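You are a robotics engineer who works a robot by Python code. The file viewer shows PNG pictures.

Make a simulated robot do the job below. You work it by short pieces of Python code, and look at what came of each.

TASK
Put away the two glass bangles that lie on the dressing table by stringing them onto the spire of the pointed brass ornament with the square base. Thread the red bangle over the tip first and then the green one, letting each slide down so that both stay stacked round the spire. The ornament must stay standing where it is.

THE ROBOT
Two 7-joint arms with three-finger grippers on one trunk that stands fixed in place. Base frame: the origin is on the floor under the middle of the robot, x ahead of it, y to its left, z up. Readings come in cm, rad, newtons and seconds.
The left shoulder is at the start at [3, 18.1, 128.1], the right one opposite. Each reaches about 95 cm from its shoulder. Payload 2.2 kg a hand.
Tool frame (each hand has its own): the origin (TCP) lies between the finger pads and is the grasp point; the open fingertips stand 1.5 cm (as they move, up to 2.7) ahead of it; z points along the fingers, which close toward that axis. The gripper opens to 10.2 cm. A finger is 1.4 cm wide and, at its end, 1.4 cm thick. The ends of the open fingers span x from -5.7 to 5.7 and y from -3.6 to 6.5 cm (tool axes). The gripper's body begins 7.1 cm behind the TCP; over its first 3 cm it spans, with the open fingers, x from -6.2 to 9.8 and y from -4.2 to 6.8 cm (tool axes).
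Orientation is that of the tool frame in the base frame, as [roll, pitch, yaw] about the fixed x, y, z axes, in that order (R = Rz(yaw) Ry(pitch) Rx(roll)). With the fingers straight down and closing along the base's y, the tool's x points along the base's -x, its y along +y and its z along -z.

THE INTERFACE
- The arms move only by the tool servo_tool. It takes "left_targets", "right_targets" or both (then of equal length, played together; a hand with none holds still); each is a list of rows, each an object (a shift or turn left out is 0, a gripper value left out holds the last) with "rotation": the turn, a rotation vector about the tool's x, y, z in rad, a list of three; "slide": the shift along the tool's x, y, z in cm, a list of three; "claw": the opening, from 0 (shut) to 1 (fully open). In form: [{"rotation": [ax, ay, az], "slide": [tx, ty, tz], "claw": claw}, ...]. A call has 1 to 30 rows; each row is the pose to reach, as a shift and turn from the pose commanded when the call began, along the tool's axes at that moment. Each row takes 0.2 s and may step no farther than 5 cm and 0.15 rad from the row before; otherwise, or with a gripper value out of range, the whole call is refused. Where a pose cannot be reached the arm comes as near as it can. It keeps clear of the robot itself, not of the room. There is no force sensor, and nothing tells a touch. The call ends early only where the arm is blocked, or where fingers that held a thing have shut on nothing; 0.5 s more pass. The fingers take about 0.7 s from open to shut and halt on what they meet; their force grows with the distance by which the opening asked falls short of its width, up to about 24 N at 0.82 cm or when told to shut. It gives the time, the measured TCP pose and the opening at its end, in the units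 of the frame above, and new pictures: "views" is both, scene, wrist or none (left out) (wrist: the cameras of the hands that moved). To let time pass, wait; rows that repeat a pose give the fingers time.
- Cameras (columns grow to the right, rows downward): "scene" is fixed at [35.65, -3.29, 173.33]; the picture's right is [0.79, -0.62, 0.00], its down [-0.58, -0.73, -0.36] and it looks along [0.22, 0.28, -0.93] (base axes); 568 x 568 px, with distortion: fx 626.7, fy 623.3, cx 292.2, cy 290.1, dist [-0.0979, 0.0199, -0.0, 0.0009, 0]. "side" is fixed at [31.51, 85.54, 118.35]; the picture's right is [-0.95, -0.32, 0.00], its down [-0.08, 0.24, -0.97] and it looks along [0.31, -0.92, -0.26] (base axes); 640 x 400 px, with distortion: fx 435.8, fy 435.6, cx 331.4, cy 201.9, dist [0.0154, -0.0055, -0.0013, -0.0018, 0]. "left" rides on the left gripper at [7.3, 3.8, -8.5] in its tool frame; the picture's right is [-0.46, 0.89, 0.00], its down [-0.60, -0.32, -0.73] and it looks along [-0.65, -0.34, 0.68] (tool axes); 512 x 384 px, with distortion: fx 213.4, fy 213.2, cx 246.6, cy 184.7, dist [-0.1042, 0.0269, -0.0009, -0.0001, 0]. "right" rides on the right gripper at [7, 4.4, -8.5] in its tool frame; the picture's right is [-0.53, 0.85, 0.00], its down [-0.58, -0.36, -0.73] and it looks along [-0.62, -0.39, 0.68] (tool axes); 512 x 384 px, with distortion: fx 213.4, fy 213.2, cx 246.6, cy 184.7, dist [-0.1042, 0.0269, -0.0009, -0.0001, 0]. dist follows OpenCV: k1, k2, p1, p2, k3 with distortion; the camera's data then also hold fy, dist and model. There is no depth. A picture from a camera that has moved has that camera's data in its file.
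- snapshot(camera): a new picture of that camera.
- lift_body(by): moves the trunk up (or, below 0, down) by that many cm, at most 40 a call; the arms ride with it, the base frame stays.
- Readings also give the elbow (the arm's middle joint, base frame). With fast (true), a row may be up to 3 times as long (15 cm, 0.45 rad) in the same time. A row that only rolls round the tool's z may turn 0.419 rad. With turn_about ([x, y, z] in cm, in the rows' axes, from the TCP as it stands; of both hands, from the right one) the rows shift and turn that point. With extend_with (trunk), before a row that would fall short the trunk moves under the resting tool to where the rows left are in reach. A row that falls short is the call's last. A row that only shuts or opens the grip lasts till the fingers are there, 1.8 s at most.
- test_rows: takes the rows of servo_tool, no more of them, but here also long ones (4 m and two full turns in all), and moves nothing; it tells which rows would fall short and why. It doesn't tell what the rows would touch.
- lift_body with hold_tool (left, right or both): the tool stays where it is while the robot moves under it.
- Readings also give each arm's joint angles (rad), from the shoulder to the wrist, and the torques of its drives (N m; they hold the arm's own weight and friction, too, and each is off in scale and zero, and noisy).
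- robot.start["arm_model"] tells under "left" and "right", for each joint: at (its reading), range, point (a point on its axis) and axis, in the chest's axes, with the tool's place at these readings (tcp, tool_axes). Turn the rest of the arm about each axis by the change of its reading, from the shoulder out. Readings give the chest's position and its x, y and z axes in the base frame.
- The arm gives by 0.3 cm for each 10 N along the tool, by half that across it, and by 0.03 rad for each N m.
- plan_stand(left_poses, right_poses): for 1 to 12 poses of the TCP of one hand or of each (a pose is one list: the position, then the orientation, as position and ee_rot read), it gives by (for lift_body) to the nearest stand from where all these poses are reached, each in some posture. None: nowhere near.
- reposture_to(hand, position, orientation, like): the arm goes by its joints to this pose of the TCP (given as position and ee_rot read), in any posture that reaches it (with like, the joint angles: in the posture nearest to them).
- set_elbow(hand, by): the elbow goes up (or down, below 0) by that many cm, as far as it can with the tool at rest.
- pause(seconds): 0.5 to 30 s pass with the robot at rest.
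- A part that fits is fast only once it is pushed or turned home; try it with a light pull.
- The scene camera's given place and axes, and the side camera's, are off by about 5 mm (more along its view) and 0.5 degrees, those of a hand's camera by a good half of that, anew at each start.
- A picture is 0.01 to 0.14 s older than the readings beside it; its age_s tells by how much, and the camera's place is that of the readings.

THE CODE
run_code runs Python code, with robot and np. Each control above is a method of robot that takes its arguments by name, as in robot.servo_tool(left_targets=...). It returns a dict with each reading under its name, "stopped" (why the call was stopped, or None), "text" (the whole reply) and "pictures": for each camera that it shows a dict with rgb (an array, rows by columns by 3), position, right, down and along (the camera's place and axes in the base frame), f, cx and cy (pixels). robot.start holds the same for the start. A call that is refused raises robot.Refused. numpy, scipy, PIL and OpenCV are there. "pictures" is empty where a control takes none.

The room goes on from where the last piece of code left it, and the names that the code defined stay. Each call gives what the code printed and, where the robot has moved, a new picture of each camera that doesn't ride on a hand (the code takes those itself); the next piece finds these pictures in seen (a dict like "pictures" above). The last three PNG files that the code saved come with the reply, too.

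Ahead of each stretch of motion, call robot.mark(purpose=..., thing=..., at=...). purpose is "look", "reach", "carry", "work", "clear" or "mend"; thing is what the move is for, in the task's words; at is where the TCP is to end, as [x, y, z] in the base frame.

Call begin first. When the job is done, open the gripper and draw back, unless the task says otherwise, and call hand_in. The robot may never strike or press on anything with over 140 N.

Request:
begin()

```text
The code runs in /workdir/runs/start0.
time: 0.0
left_position: [50.5, 37.4, 122.85]
left_ee_rot: [-3.139, -0.003, 3.141]
left_grip_width: 9.99
left_joint angles: [0.246, 0.283, 0.079, 1.627, -0.384, 1.093, -0.079]
left_joint torques: [-3.54, -12.73, -19.08, -10.54, 0.0, -0.32, -0.11]
left_elbow: [17.9, 33.33, 158.72]
right_position: [48.65, -8.98, 121.95]
right_ee_rot: [-3.141, -0.002, 3.141]
right_grip_width: 9.96
right_joint angles: [-0.305, 0.422, 0.002, 1.861, -0.4, 1.002, 0.546]
right_joint torques: [-4.33, -18.13, -14.61, -8.07, 0.04, 0.2, 0.15]
right_elbow: [21.24, -23.75, 160.53]
trunk travel left (down, up): [-36.5, 17.5]
chest position: [0.27, 0.02, 127.97]
chest axes: [[1.0, 0.0, -0.003], [0.0, 1.0, -0.0009], [0.003, 0.0009, 1.0]]
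at 0 s; pictures: scene, side
```

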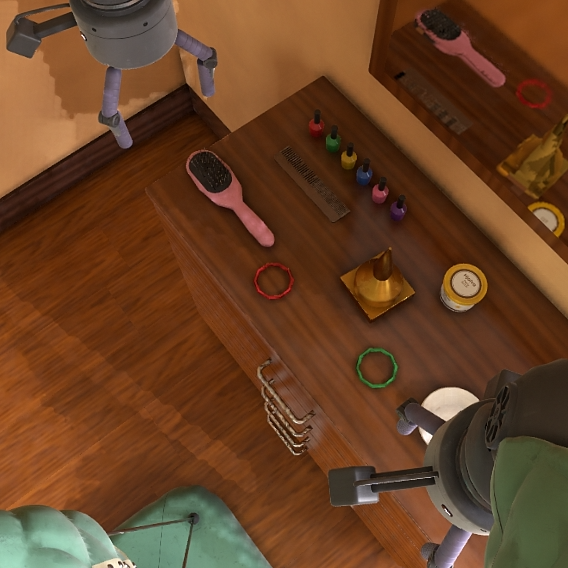

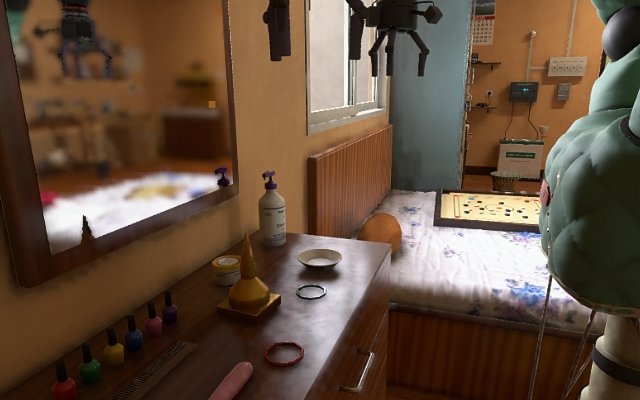

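```python
import cv2
from PIL import Image
print(robot.start.keys())
print(robot.start['arm_model'])
P={}
for c in ['scene','side','left','right']:
    r=robot.snapshot(camera=c)
    P[c]=r['pictures'][c]
    print(c,{k:v for k,v in P[c].items() if k!='rgb'})
def crop(p,box,s,name):
    im=Image.fromarray(p['rgb'] if isinstance(p,dict) else p).crop(box)
    im=im.resize((im.width*s,im.height*s),Image.BICUBIC); im.save(name)
crop(P['scene'],(235,225,435,405),5,'a.png')
crop(P['side'],(200,220,360,380),6,'b.png')
Image.fromarray(np.vstack([P['left']['rgb'],P['right']['rgb']])).resize((768,1152)).save('c.png')
```

```text
dict_keys(['stopped', 'text', 'time', 'left_position', 'left_ee_rot', 'left_grip_width', 'left_joint angles', 'left_joint torques', 'left_elbow', 'right_position', 'right_ee_rot', 'right_grip_width', 'right_joint angles', 'right_joint torques', 'right_elbow', 'trunk travel left (down, up)', 'chest position', 'chest axes', 'pictures', 'arm_model'])
{'left': {'at': [0.24609, 0.28344, 0.07889, 1.62682, -0.38327, 1.0931, -0.07871], 'range': [[-2.25147, 2.25147], [-1.46608, 2.05949], [-0.45379, 1.65806], [0.03491, 2.56563], [-2.86234, 2.86234], [-2.00713, 2.00713], [-3.00197, 3.00197]], 'point': [[2.67, 12.28, -15.58], [2.62, 18.01, 0.16], [7.65, 25.36, 16.63], [17.49, 33.22, 30.99], [28.8, 35.54, 29.09], [49.65, 37.19, 18.39], [49.69, 37.19, 11.39]], 'axis': [[-0.0028, 0.3421, 0.9397], [-0.2426, 0.9114, -0.3325], [-0.2426, 0.9114, -0.3325], [-0.2426, 0.9114, -0.3325], [-0.8876, -0.0701, 0.4554], [-0.0785, 0.9969, 0.0004], [-0.0049, -0.0008, 1.0]], 'slides': [False, False, False, False, False, False, False], 'tcp': [49.77, 37.2, -4.46], 'tool_axes': [[-1.0, 0.0, -0.0049], [0.0, 1.0, 0.0008], [0.0049, 0.0008, -1.0]]}, 'right': {'at': [-0.30456, 0.42272, 0.00087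, 1.86139, -0.39951, 1.00147, 0.54611], 'range': [[-2.25147, 2.25147], [-1.46608, 2.05949], [-0.45379, 1.65806], [0.03491, 2.56563], [-2.86234, 2.86234], [-2.00713, 2.00713], [-3.00197, 3.00197]], 'point': [[2.67, -12.48, -15.6], [2.62, -18.23, 0.13], [9.9, -21.94, 16.97], [20.5, -24.13, 32.71], [30.85, -19.57, 29.76], [47.83, -9.28, 17.18], [47.87, -9.27, 10.18]], 'axis': [[0.0028, 0.3437, -0.9391], [-0.3009, 0.8958, 0.327], [-0.3009, 0.8958, 0.327], [-0.3009, 0.8958, 0.327], [0.7225, 0.438, -0.535], [-0.5194, 0.8546, -0.0018], [0.005, 0.0009, -1.0]], 'slides': [False, False, False, False, False, False, False], 'tcp': [47.94, -9.25, -5.67], 'tool_axes': [[-1.0, 0.0, -0.005], [0.0, 1.0, 0.0009], [0.005, 0.0009, -1.0]]}}
scene {'position': array([ 35.65,  -3.29, 173.33]), 'right': array([ 0.7855, -0.6189,  0.    ]), 'down': array([-0.5776, -0.7331, -0.3591]), 'along': array([ 0.2222,  0.282 , -0.9333]), 'f': 626.7, 'cx': 292.2, 'cy': 290.1, 'fy': 623.3, 'dist': array([-0.0979,  0.0199, -0.    ,  0.0009,  0.    ]), 'model': 'radial', 'age_s': 0.031}
side {'position': array([ 31.51,  85.54, 118.35]), 'right': array([-0.9478, -0.3189,  0.    ]), 'down': array([-0.0818,  0.243 , -0.9666]), 'along': array([ 0.3083, -0.9161, -0.2564]), 'f': 435.8, 'cx': 331.4, 'cy': 201.9, 'fy': 435.6, 'dist': array([ 0.0154, -0.0055, -0.0013, -0.0018,  0.    ]), 'model': 'radial', 'age_s': 0.053}
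left {'position': array([ 43.25,  41.24, 131.54]), 'right': array([4.652e-01, 8.851e-01, 4.000e-04]), 'down': array([ 0.6042, -0.3179,  0.7306]), 'along': array([ 0.6468, -0.3398, -0.6828]), 'f': 213.4, 'cx': 246.6, 'cy': 184.7, 'fy': 213.2, 'dist': array([-1.042e-01,  2.690e-02, -9.000e-04, -1.000e-04,  0.000e+00]), 'model': 'radial', 'age_s': 0.043}
right {'position': array([ 41.71,  -4.39, 130.36]), 'right': array([ 5.342e-01,  8.454e-01, -5.000e-04]), 'down': array([ 0.5774, -0.3644,  0.7307]), 'along': array([ 0.6175, -0.3906, -0.6827]), 'f': 213.4, 'cx': 246.6, 'cy': 184.7, 'fy': 213.2, 'dist': array([-1.042e-01,  2.690e-02, -9.000e-04, -1.000e-04,  0.000e+00]), 'model': 'radial', 'age_s': 0.043}
at 0 s; pictures: a.png, b.png, c.png
```

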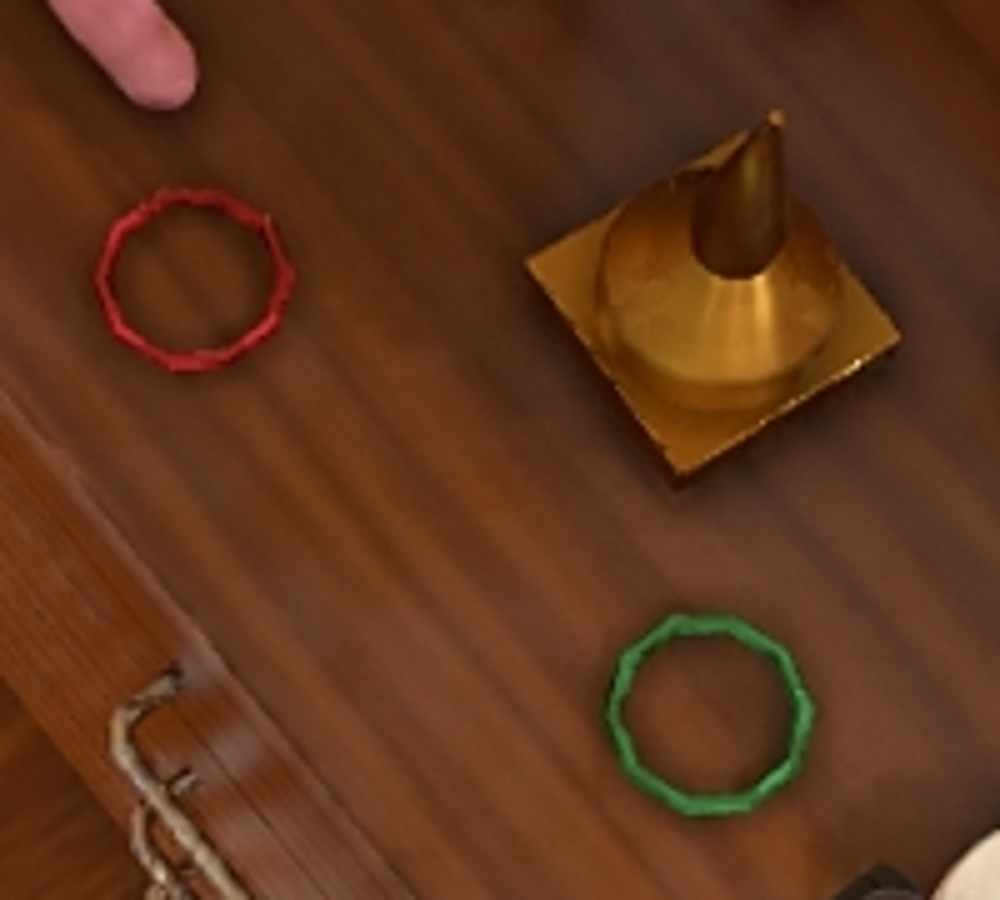

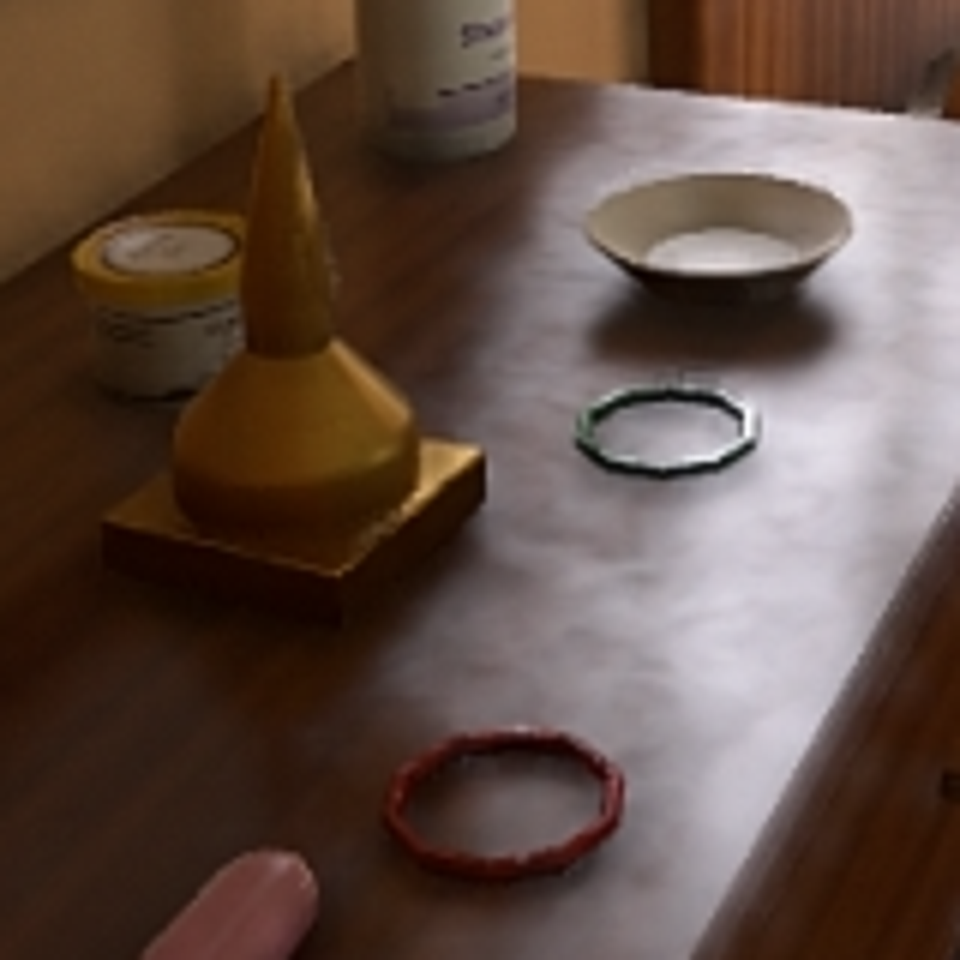

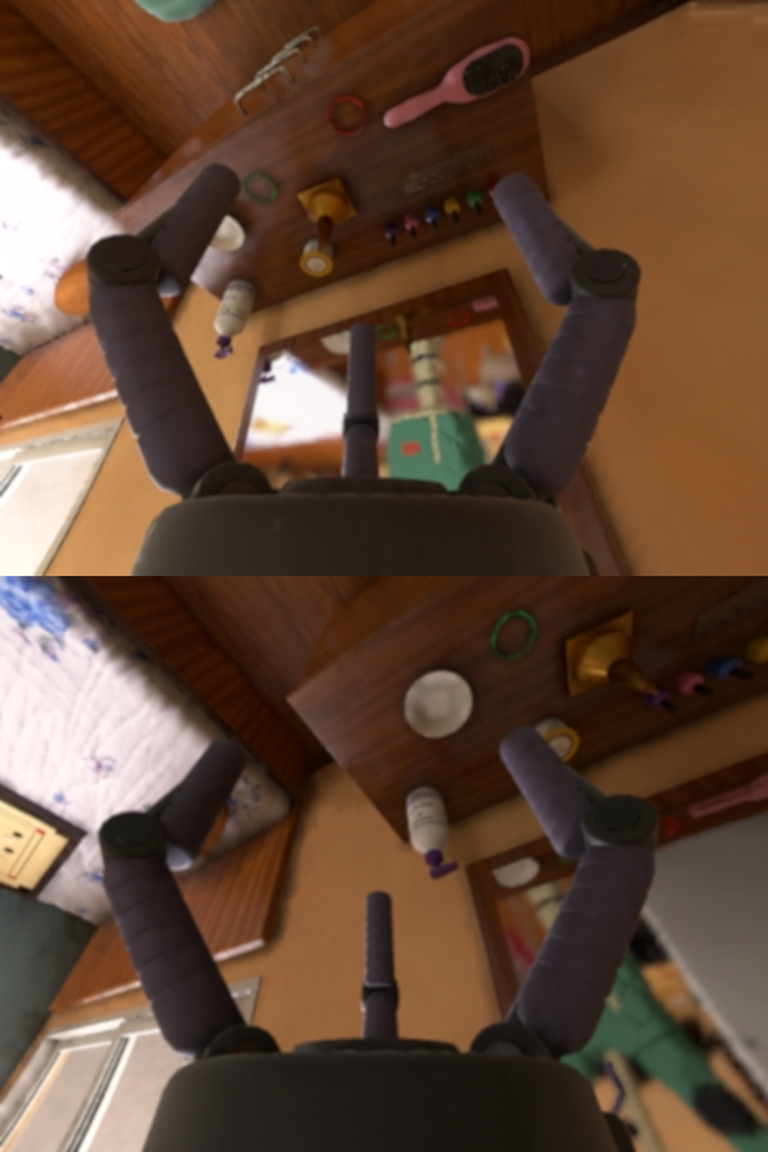

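```python
from scipy.spatial.transform import Rotation as Rot
from scipy.optimize import least_squares
def Kof(p): return np.array([[p['f'],0,p['cx']],[0,p['fy'],p['cy']],[0,0,1.]])
def Rof(p): return np.array([p['right'],p['down'],p['along']])
def ray(p,uv):
    n=cv2.undistortPointsIter(np.array(uv,float).reshape(-1,1,2),Kof(p),np.array(p['dist']),None,None,(3,100,1e-9)).reshape(-1,2)
    d=np.c_[n,np.ones(len(n))]@Rof(p)
    d/=np.linalg.norm(d,axis=1)[:,None]
    return d if len(d)>1 else d[0]
def proj(p,X):
    X=np.atleast_2d(np.array(X,float))
    c=(X-p['position'])@Rof(p).T
    return cv2.projectPoints(c,np.zeros(3),np.zeros(3),Kof(p),np.array(p['dist']))[0].reshape(-1,2)
def tri(obs):
    A=np.zeros((3,3));b=np.zeros(3)
    for p,uv in obs:
        d=ray(p,uv);M=np.eye(3)-np.outer(d,d);A+=M;b+=M@p['position']
    X=np.linalg.solve(A,b)
    return X.round(2),[ (proj(p,X)[0]-uv).round(1) for p,uv in obs]
def onz(p,uv,z):
    d=ray(p,uv);return p['position']+d*(z-p['position'][2])/d[2]
sc=lambda x,y:(235+(x+.5)/5-.5,225+(y+.5)/5-.5)
sd=lambda x,y:(200+(x+.5)/6-.5,220+(y+.5)/6-.5)
S,D=P['scene'],P['side']
print('red',tri([(S,sc(195,280)),(D,sd(506,803))]))
print('green',tri([(S,sc(710,715)),(D,sd(668,430))]))
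print('tip',tri([(S,sc(776,117)),(D,sd(277,76))]))
print('c1',tri([(S,sc(527,262)),(D,sd(340,575))]))
print('c2',tri([(S,sc(682,474)),(D,sd(486,450))]))
crop(P['left'],(140,40,290,200),6,'a.png')
crop(P['right'],(300,0,470,130),6,'b.png')
```

```text
red (array([57.88, 29.39, 76.56]), [array([ 2. , -2.7]), array([3.4, 1. ])])
green (array([61.66,  7.46, 76.55]), [array([ 2.4, -3.2]), array([2.9, 0.9])])
tip (array([70.49, 17.94, 92.04]), [array([ 1.6, -3. ]), array([2.4, 1.1])])
c1 (array([66.43, 22.62, 78.19]), [array([ 1.8, -2.7]), array([2.8, 1. ])])
c2 (array([65.66, 13.87, 78.22]), [array([ 2.1, -3. ]), array([2.8, 0.9])])
at 0 s; pictures: a.png, b.png
```

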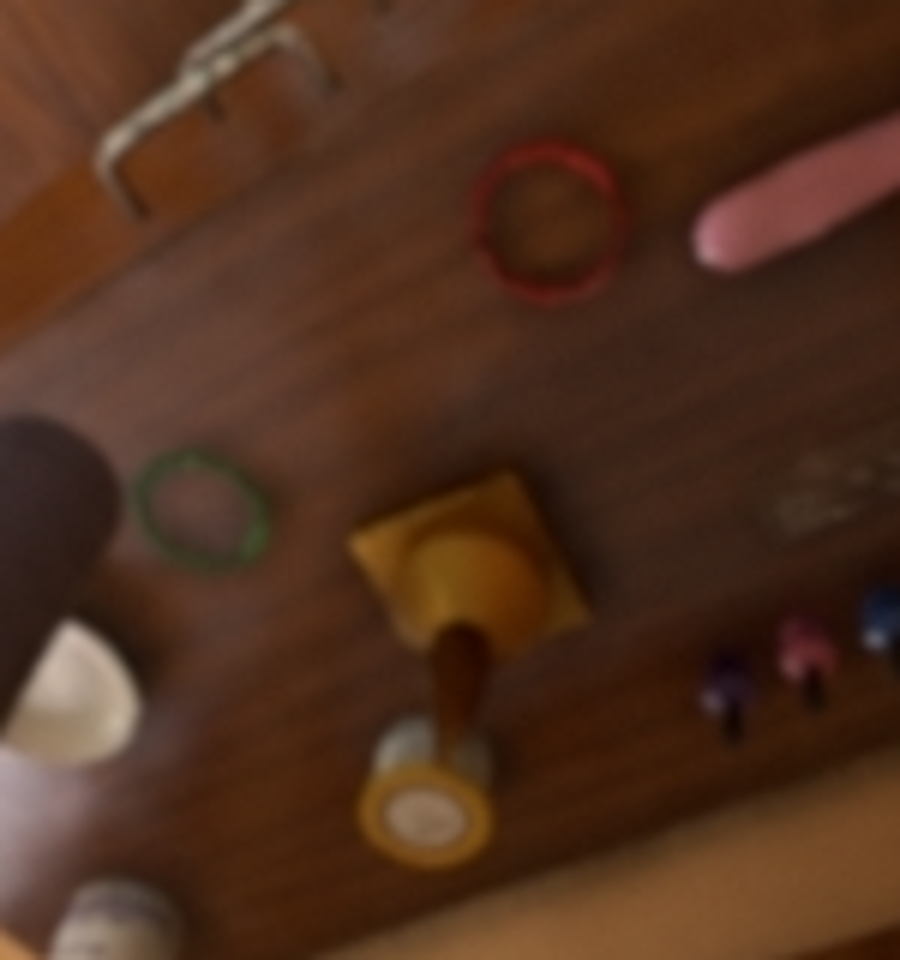

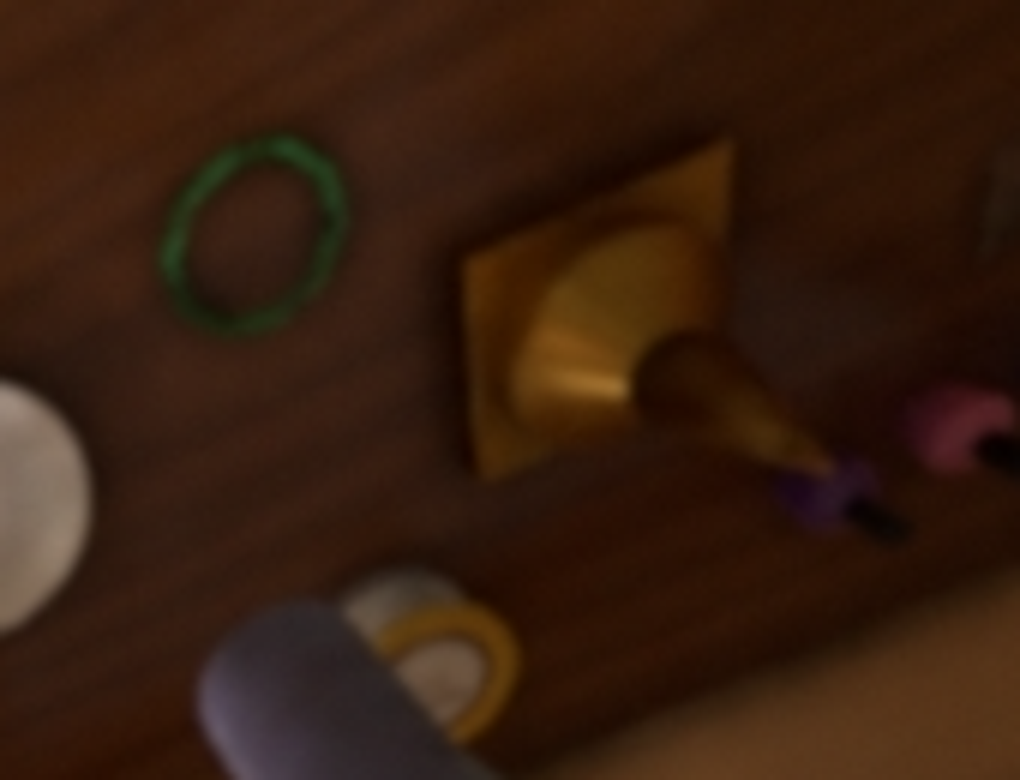

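```python
lf=lambda x,y:(140+(x+.5)/6-.5,40+(y+.5)/6-.5)
rt=lambda x,y:(300+(x+.5)/6-.5,0+(y+.5)/6-.5)
obs={'red':{'scene':sc(195,280),'side':sd(506,803),'left':lf(549,221)},
'green':{'scene':sc(710,715),'side':sd(668,430),'left':lf(202,511),'right':rt(255,236)},
'tip':{'scene':sc(776,117),'side':sd(277,76),'right':rt(832,468)},
'c1':{'scene':sc(527,262),'side':sd(340,575),'left':lf(511,471),'right':rt(733,138)},
'c2':{'scene':sc(682,474),'side':sd(486,450),'left':lf(349,539),'right':rt(463,262)},
'c3':{'scene':sc(902,337),'right':rt(482,482)},
'c4':{'side':sd(103,522),'left':lf(590,620)},
'jar':{'scene':(465.5,282.5),'side':sd(168,245),'left':lf(425,818)}}
def adj(p,x):
    q=dict(p);Rm=Rot.from_rotvec(x[3:6]).as_matrix()
    q['position']=p['position']+x[:3]
    for k in ['right','down','along']: q[k]=Rm@p[k]
    return q
cams=['scene','side','left','right'];names=list(obs)
X0=np.array([tri([(P[c],uv) for c,uv in obs[n].items()])[0] for n in names])
def res(v):
    r=[];C={}
    for i,c in enumerate(cams):
        x=v[6*i:6*i+6];C[c]=adj(P[c],x);s=1 if i<2 else .6
        r+=list(x[:3]/(.4*s))+list(x[3:]/(.007*s))
    X=v[24:].reshape(-1,3)
    for n,x in zip(names,X):
        for c,uv in obs[n].items(): r+=list((proj(C[c],x)[0]-uv)/.5)
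    return np.array(r)
o=least_squares(res,np.r_[np.zeros(24),X0.ravel()])
print(o.cost,o.x[:24].reshape(4,6).round(3))
sig=np.sqrt(np.diag(np.linalg.inv(o.jac.T@o.jac)))[24:].reshape(-1,3)
for n,x,s in zip(names,o.x[24:].reshape(-1,3),sig): print(n,x.round(2),s.round(2))
C={c:adj(P[c],o.x[6*i:6*i+6]) for i,c in enumerate(cams)}
W=dict(zip(names,o.x[24:].reshape(-1,3)))
def ortho(p,c,z,half,s=40):
    n=int(2*half*s); g=(np.arange(n)+.5)/s-half
    # picture up = +x, left = +y
    XX,YY=np.meshgrid(c[0]-g,c[1]-g,indexing='ij')
    uv=proj(p,np.c_[XX.ravel(),YY.ravel(),np.full(n*n,z)]).astype(np.float32).reshape(n,n,2)
    return cv2.remap(p['rgb'],uv[...,0],uv[...,1],cv2.INTER_CUBIC)
for n in ['red','green']:
    c=W[n];th=np.linspace(0,2*np.pi,180,endpoint=False);pr=[]
    for r in np.arange(2,4,.1):
        uv=proj(C['scene'],np.c_[c[0]+r*np.cos(th),c[1]+r*np.sin(th),np.full(180,c[2])]).astype(np.float32)
        col=cv2.remap(P['scene']['rgb'],uv[None,:,0],uv[None,:,1],cv2.INTER_LINEAR)[0].mean(0)
        pr.append((round(r,1),int(col[0]-col[1])))
    print(n,pr)
Image.fromarray(ortho(C['scene'],(68,20),W['red'][2],30,15)).save('a.png')
# profile of ornament
ax=W['tip']
for nm,(l,r_) in {'neck':((246,345),(332,340)),'belly':((174,455),(420,440)),'mid':((250,200),(318,200)),'up':((262,130),(298,130))}.items():
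    out=[]
    for q in (l,r_):
        d=ray(C['side'],sd(*q));o_=C['side']['position'];t=((ax-o_)[:2]@d[:2])/(d[:2]@d[:2]);X=o_+t*d
        out.append((np.linalg.norm((X-ax)[:2]).round(2),X[2].round(2)))
    print(nm,out)
```

```text
5.966618530073119 [[ 0.264  0.014 -0.086  0.001 -0.006 -0.001]
 [-0.018 -0.079  0.218 -0.003 -0.    -0.006]
 [-0.179  0.121 -0.01   0.001  0.003 -0.   ]
 [ 0.091 -0.097 -0.037 -0.003 -0.002 -0.   ]]
red [58.06 29.19 77.1 ] [0.25 0.24 0.41]
green [61.69  7.44 77.24] [0.28 0.25 0.46]
tip [70.53 17.7  92.66] [0.28 0.23 0.36]
c1 [66.5  22.43 78.82] [0.28 0.24 0.42]
c2 [65.74 13.67 78.82] [0.28 0.24 0.44]
c3 [74.47 12.87 78.75] [0.46 0.3  0.8 ]
c4 [75.37 21.38 78.55] [0.37 0.33 0.47]
jar [80.51  8.51 82.15] [0.36 0.26 0.45]
red [(np.float64(2.0), 39), (np.float64(2.1), 38), (np.float64(2.2), 37), (np.float64(2.3), 38), (np.float64(2.4), 42), (np.float64(2.5), 49), (np.float64(2.6), 60), (np.float64(2.7), 73), (np.float64(2.8), 85), (np.float64(2.9), 93), (np.float64(3.0), 94), (np.float64(3.1), 88), (np.float64(3.2), 77), (np.float64(3.3), 65), (np.float64(3.4), 54), (np.float64(3.5), 46), (np.float64(3.6), 41), (np.float64(3.7), 39), (np.float64(3.8), 39), (np.float64(3.9), 40)]
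green [(np.float64(2.0), 37), (np.float64(2.1), 35), (np.float64(2.2), 33), (np.float64(2.3), 31), (np.float64(2.4), 25), (np.float64(2.5), 16), (np.float64(2.6), 1), (np.float64(2.7), -15), (np.float64(2.8), -31), (np.float64(2.9), -41), (np.float64(3.0), -41), (np.float64(3.1), -33), (np.float64(3.2), -17), (np.float64(3.3), 0), (np.float64(3.4), 16), (np.float64(3.5), 27), (np.float64(3.6), 34), (np.float64(3.7), 37), (np.float64(3.8), 39), (np.float64(3.9), 41)]
neck [(np.float64(1.35), np.float64(83.79)), (np.float64(1.31), np.float64(83.72))]
belly [(np.float64(3.76), np.float64(80.32)), (np.float64(3.95), np.float64(80.06))]
mid [(np.float64(0.99), np.float64(88.64)), (np.float64(1.08), np.float64(88.48))]
up [(np.float64(0.51), np.float64(90.91)), (np.float64(0.58), np.float64(90.83))]
at 0 s; pictures: a.png
```

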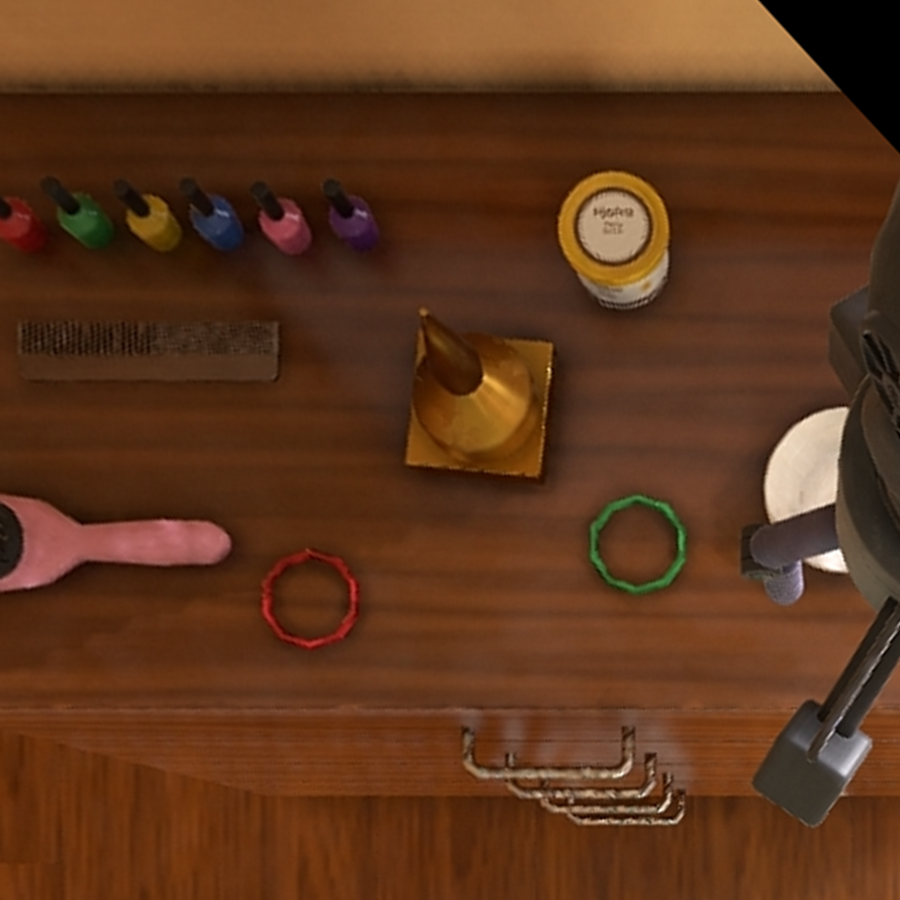

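```python
dn=[np.pi,0,np.pi]
poses=[[58.06,29.19,79.3]+dn,[70.5,17.7,98]+dn,[70.5,17.7,86]+dn,[61.7,7.44,79.3]+dn]
print(robot.plan_stand(left_poses=poses))
cmdp=np.array(robot.start['left_position'],float);cmdR=Rot.from_euler('xyz',robot.start['left_ee_rot'])
Rd=Rot.from_euler('xyz',dn)
def row(p,R,claw=None):
    d={'slide':[float(v) for v in cmdR.inv().apply(np.array(p)-cmdp)],'rotation':[float(v) for v in (cmdR.inv()*R).as_rotvec()]}
    if claw is not None: d['claw']=float(claw)
    return d
print(robot.test_rows(left_targets=[row(p,Rd) for p in [[58.06,29.19,90],[58.06,29.19,79.3],[60,27,97],[70.5,17.7,98],[70.5,17.7,86],[70.5,17.7,98],[61.7,7.44,95],[61.7,7.44,79.3]]])['text'])
crop(P['side'],(340,0,460,90),8,'a.png')
crop(P['scene'],(60,20,240,160),5,'b.png')
crop(P['left'],(0,0,512,384),2,'c.png')
```

```text
{'stopped': None, 'text': 'by: -20.0', 'by': -20.0, 'pictures': {}}
every row is in reach
at 0 s; pictures: scene, side, a.png, b.png, c.png
```

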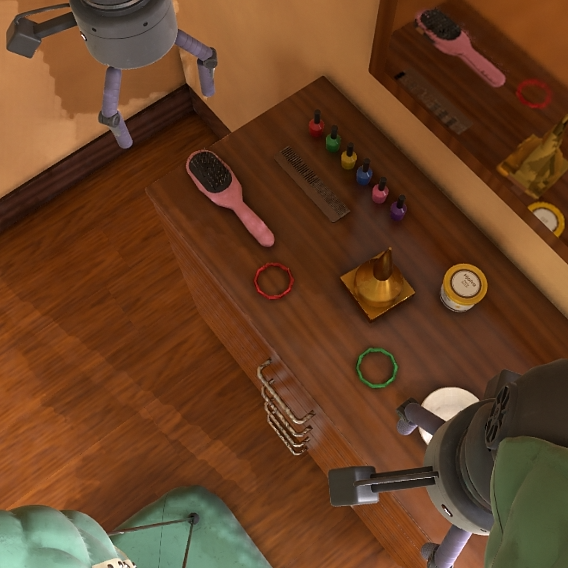

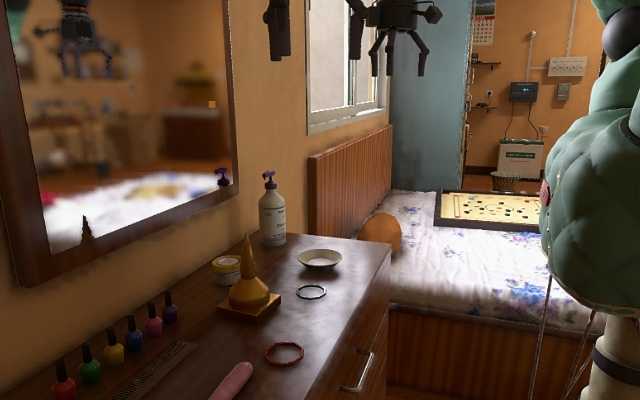

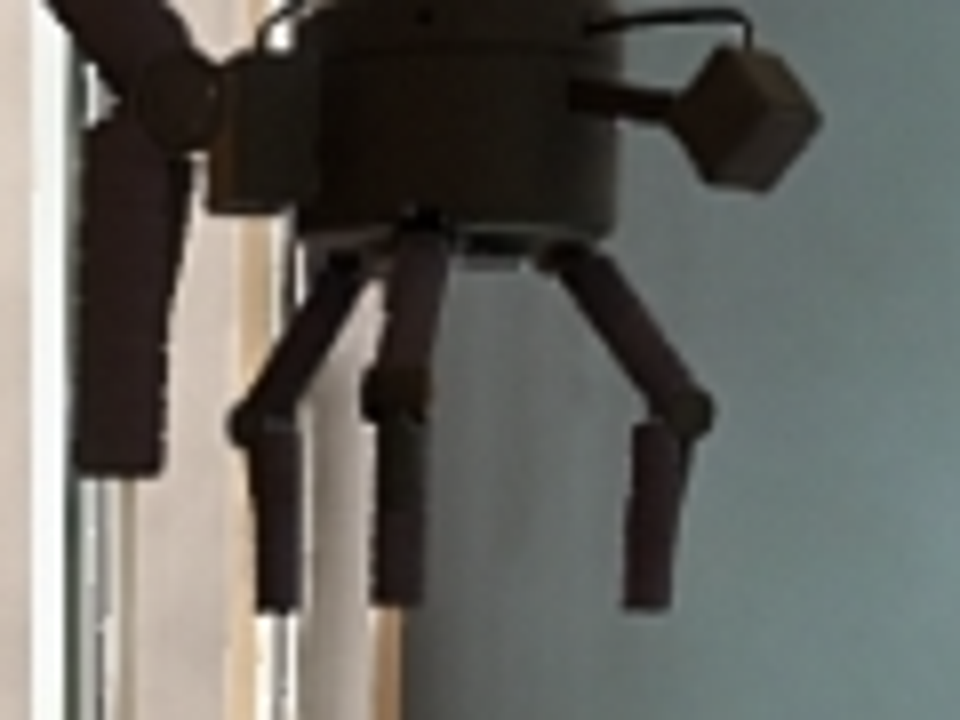

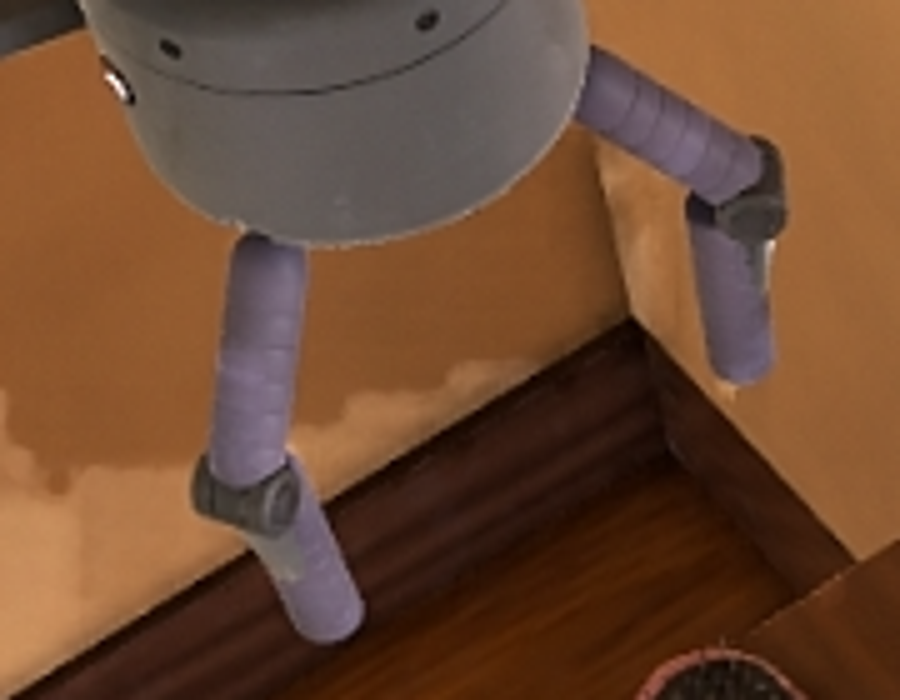

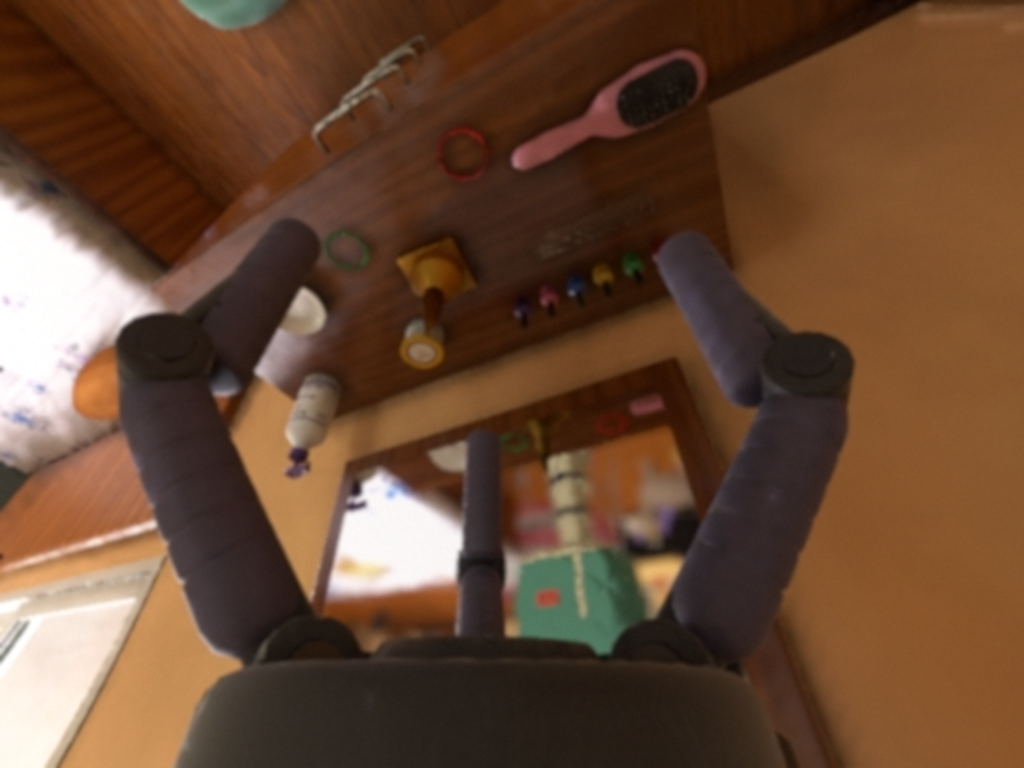

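```python
for ex in [71,72,73,75]:
    print(ex,robot.test_rows(left_targets=[row(p,Rd) for p in [[58.06,29.19,90],[58.06,29.19,78.3],[60,27,97],[ex,17.7,98],[ex,17.7,85],[70.5,17.7,98],[61.7,7.44,95],[62.2,7.0,78.3]]])['text'])
AM=robot.start['arm_model']['left']
chest=np.array(robot.start['chest position']);CA=np.array(robot.start['chest axes']).T
def fk(q):
    T=np.eye(4);pts=[]
    for i in range(7):
        a=np.array(AM['axis'][i]);a=a/np.linalg.norm(a);p=np.array(AM['point'][i])
        pts.append(T[:3,:3]@p+T[:3,3])
        Rm=Rot.from_rotvec(a*(q[i]-AM['at'][i])).as_matrix();M=np.eye(4);M[:3,:3]=Rm;M[:3,3]=p-Rm@p;T=T@M
    return chest+CA@(T[:3,:3]@AM['tcp']+T[:3,3]),CA@T[:3,:3]@np.array(AM['tool_axes']).T,chest+np.array(pts)@CA.T
q=np.array(AM['at']);rg=np.array(AM['range'])
for p in [[58.06,29.19,100],[58.06,29.19,79.3],[70.5,17.7,98],[70.5,17.7,86],[61.7,7.44,79.3]]:
    q0=q.copy()
    o_=least_squares(lambda q:np.r_[fk(q)[0]-p,30*(Rot.from_matrix(fk(q)[1])*Rd.inv()).as_rotvec(),.1*(q-q0)],q,bounds=(rg[:,0],rg[:,1]));q=o_.x
    print(p,q.round(2),fk(q)[0].round(1),fk(q)[2][3].round(0))
```

```text
71 every row is in reach
72 every row is in reach
73 every row is in reach
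75 left hand would fall short: row 5 (row 5: the arm is stretched; short by 8.5 cm and 0.0 rad; another posture of the arm reaches the last pose; with extend_with the robot looks for a place from which the rows are in reach)
[58.06, 29.19, 100] [ 0.22  0.73  0.23  1.42 -0.52  0.74  0.16] [ 58.1  29.2 100. ] [ 32.  32. 146.]
[58.06, 29.19, 79.3] [ 0.34  1.17  0.26  1.13 -0.65  0.56  0.22] [58.1 29.2 79.3] [ 37.  31. 130.]
[70.5, 17.7, 98] [ 0.03  1.21  0.05  0.88 -0.41  1.03  0.19] [70.5 17.7 98. ] [ 39.  22. 136.]
[70.5, 17.7, 86] [ 0.09  1.49  0.02  0.68 -0.43  0.96  0.16] [70.5 17.7 86. ] [ 40.  21. 126.]
[61.7, 7.44, 79.3] [-0.02  1.36  0.28  0.93 -0.58  0.67  0.5 ] [61.7  7.4 79.3] [ 40.  17. 127.]
at 0 s; pictures: scene, side
```

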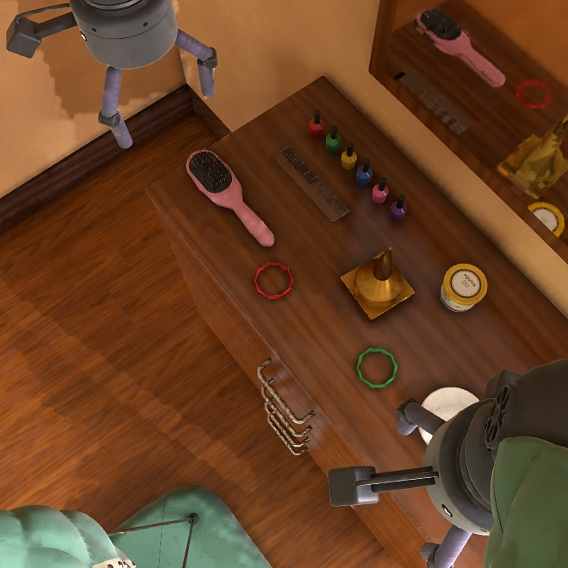

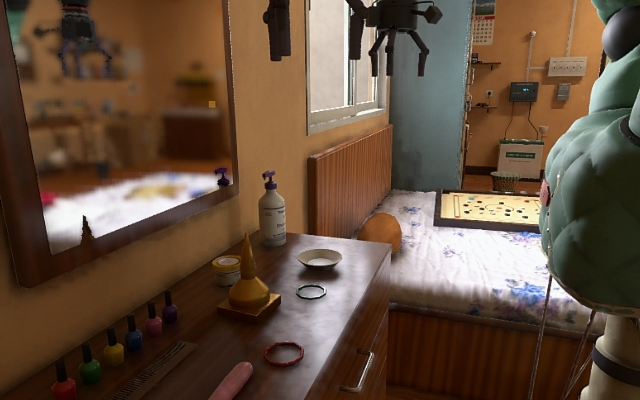

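```python
cmdclaw=1.0
def play(pts,R=None,claws=None,views='both'):
    global cmdp,cmdR,cmdclaw,last
    n=len(pts);R=cmdR if R is None else R
    rv=(cmdR.inv()*R).as_rotvec()
    rows=[row(p,cmdR*Rot.from_rotvec(rv*(i+1)/n),None if claws is None else claws[i]) for i,p in enumerate(pts)]
    r=robot.servo_tool(left_targets=rows,views=views)
    cmdp=np.array(pts[-1],float);cmdR=R
    if claws is not None and claws[-1] is not None: cmdclaw=claws[-1]
    last=r
    print('stopped',r['stopped'],'t',r['time'],'pos',r['left_position'],'cmd',cmdp.round(2),'rot',r['left_ee_rot'],'w',r['left_grip_width'],'tq',r['left_joint torques'],'chest',r['chest position'])
    return r
def ease(n): 
    t=np.arange(1,n+1)/n; return t*t*(3-2*t)
def bez(ctrl,n):
    from math import comb
    ctrl=np.array(ctrl,float);k=len(ctrl)-1;t=np.linspace(0,1,400)[:,None]
    c=sum(comb(k,i)*t**i*(1-t)**(k-i)*ctrl[i] for i in range(k+1))
    s=np.r_[0,np.cumsum(np.linalg.norm(np.diff(c,axis=0),axis=1))]
    return np.array([np.interp(ease(n)*s[-1],s,c[:,j]) for j in range(3)]).T
g=[58.06,29.19,87]
robot.mark(purpose='reach',thing='red bangle',at=[58.06,29.19,79.4])
n=16
r1=play(bez([cmdp,[58.06,29.19,100],g],n),Rd,[1.0]*4+[0.95,0.9,0.85]+[0.8]*9)
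print(r1['pictures'].keys())
V1={c:robot.snapshot(camera=c)['pictures'][c] for c in cams}
crop(V1['left'],(0,0,512,384),2,'a.png')
crop(V1['side'],(200,220,360,380),6,'b.png')
```

```text
stopped None t 4.4 pos [58.04, 29.18, 87.37] cmd [58.06 29.19 87.  ] rot [-3.142, 0.004, 3.141] w 7.92 tq [-5.76, -17.91, -20.06, -6.83, 0.05, -0.26, -0.09] chest [0.39, 0.1, 127.86]
dict_keys(['scene', 'left'])
at 4 s; pictures: scene, side, a.png, b.png
```

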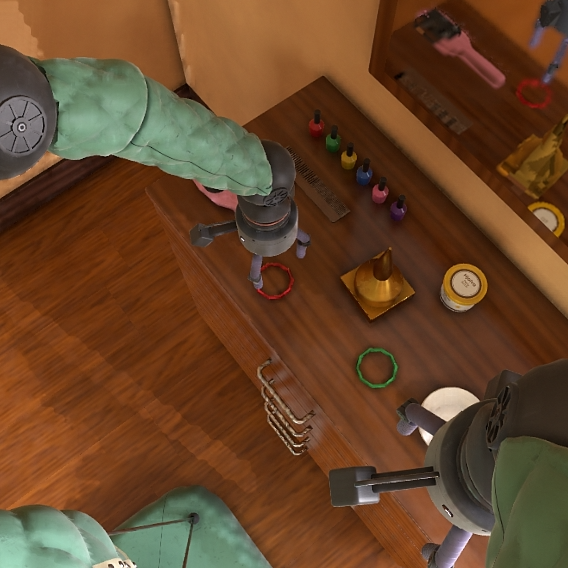

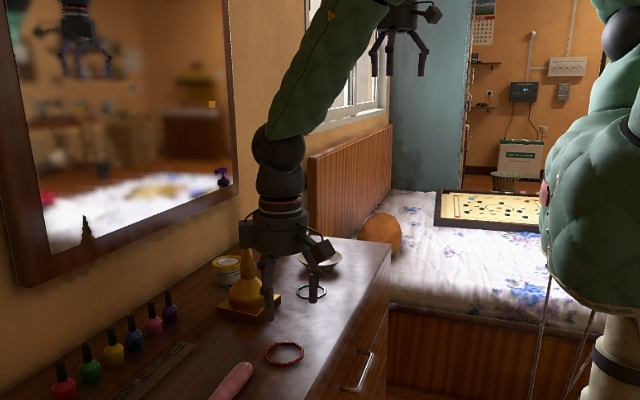

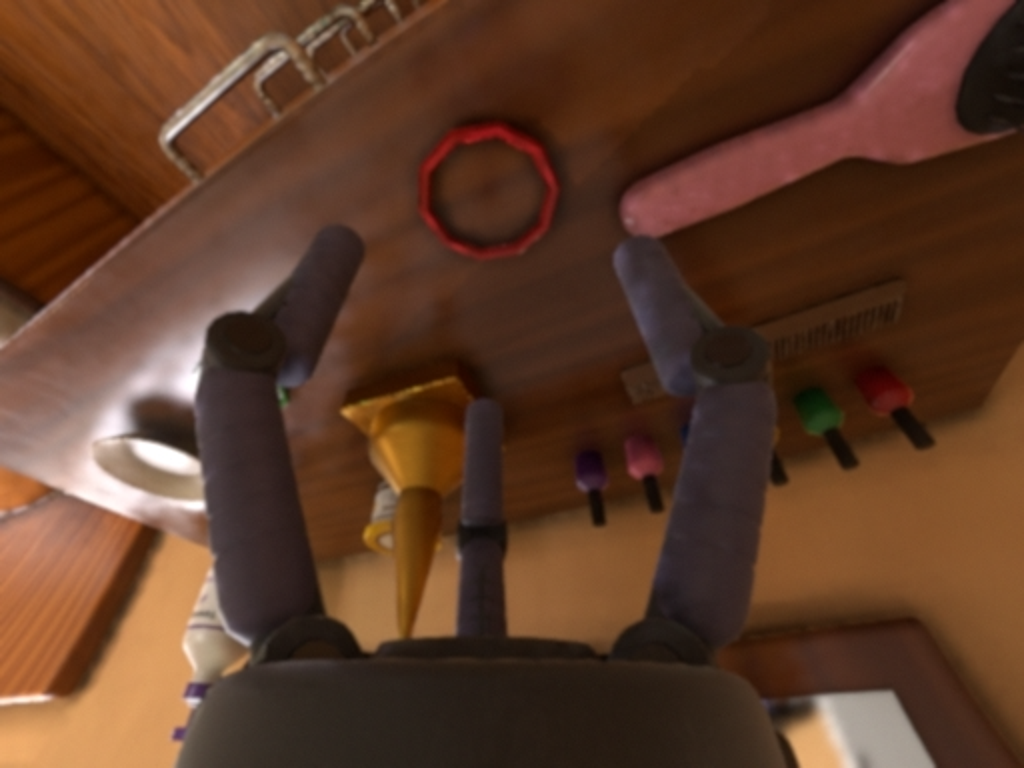

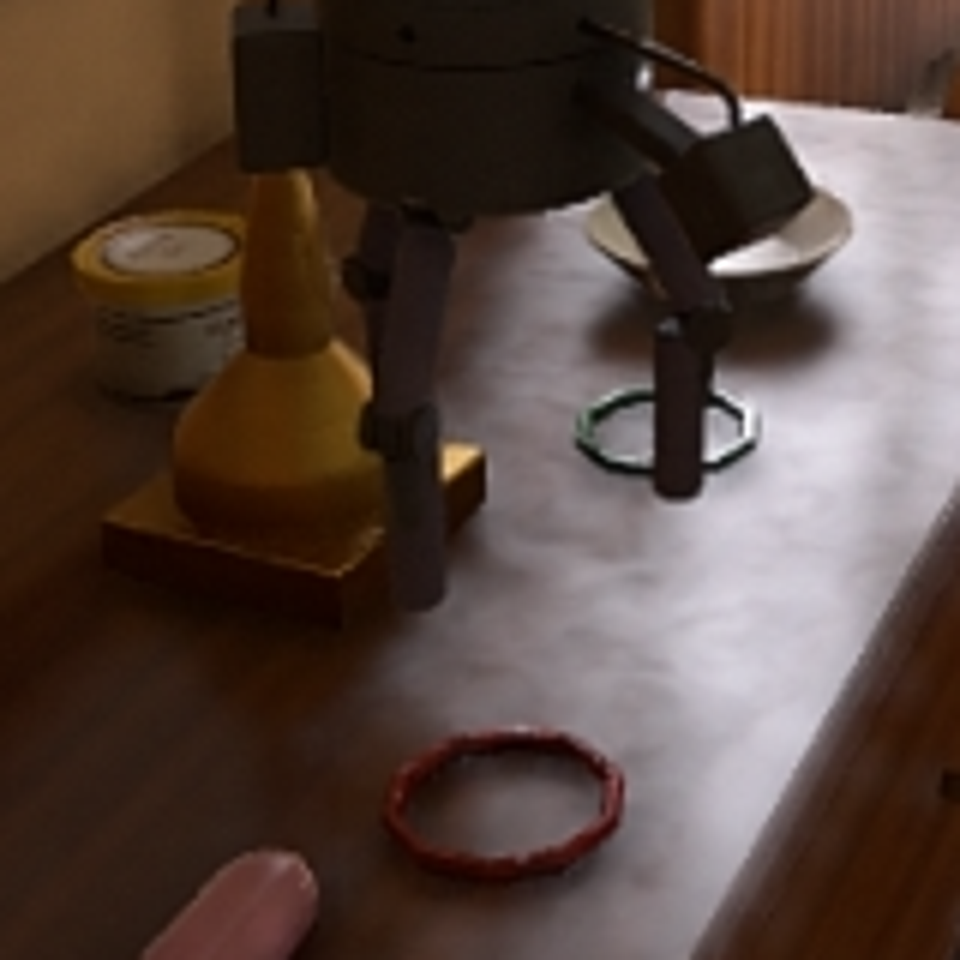

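```python
s=robot.snapshot(camera='left');print(s['text']);print(s.keys())
print(r1['pictures']['left']['position'],V1['left']['position'],s['pictures']['left']['position'])
def avg(c,n=6):
    ps=[robot.snapshot(camera=c)['pictures'][c] for _ in range(n)]
    p=dict(ps[-1]);p['rgb']=np.mean([q['rgb'] for q in ps],axis=0).round().astype(np.uint8);return p
def gam(p,g=0.6): return ((p['rgb']/255.)**g*255).astype(np.uint8)
crop(gam(V1['left']),(145,50,345,230),5,'a.png')
crop(gam(P['left']),(120,50,370,250),4,'b.png')
crop(gam(V1['scene']),(235,225,335,315),10,'c.png')
```

```text
taken
dict_keys(['stopped', 'text', 'taken', 'pictures'])
[50.71 33.11 95.79] [50.71 33.11 95.79] [50.71 33.11 95.79]
at 4 s; pictures: a.png, b.png, c.png
```

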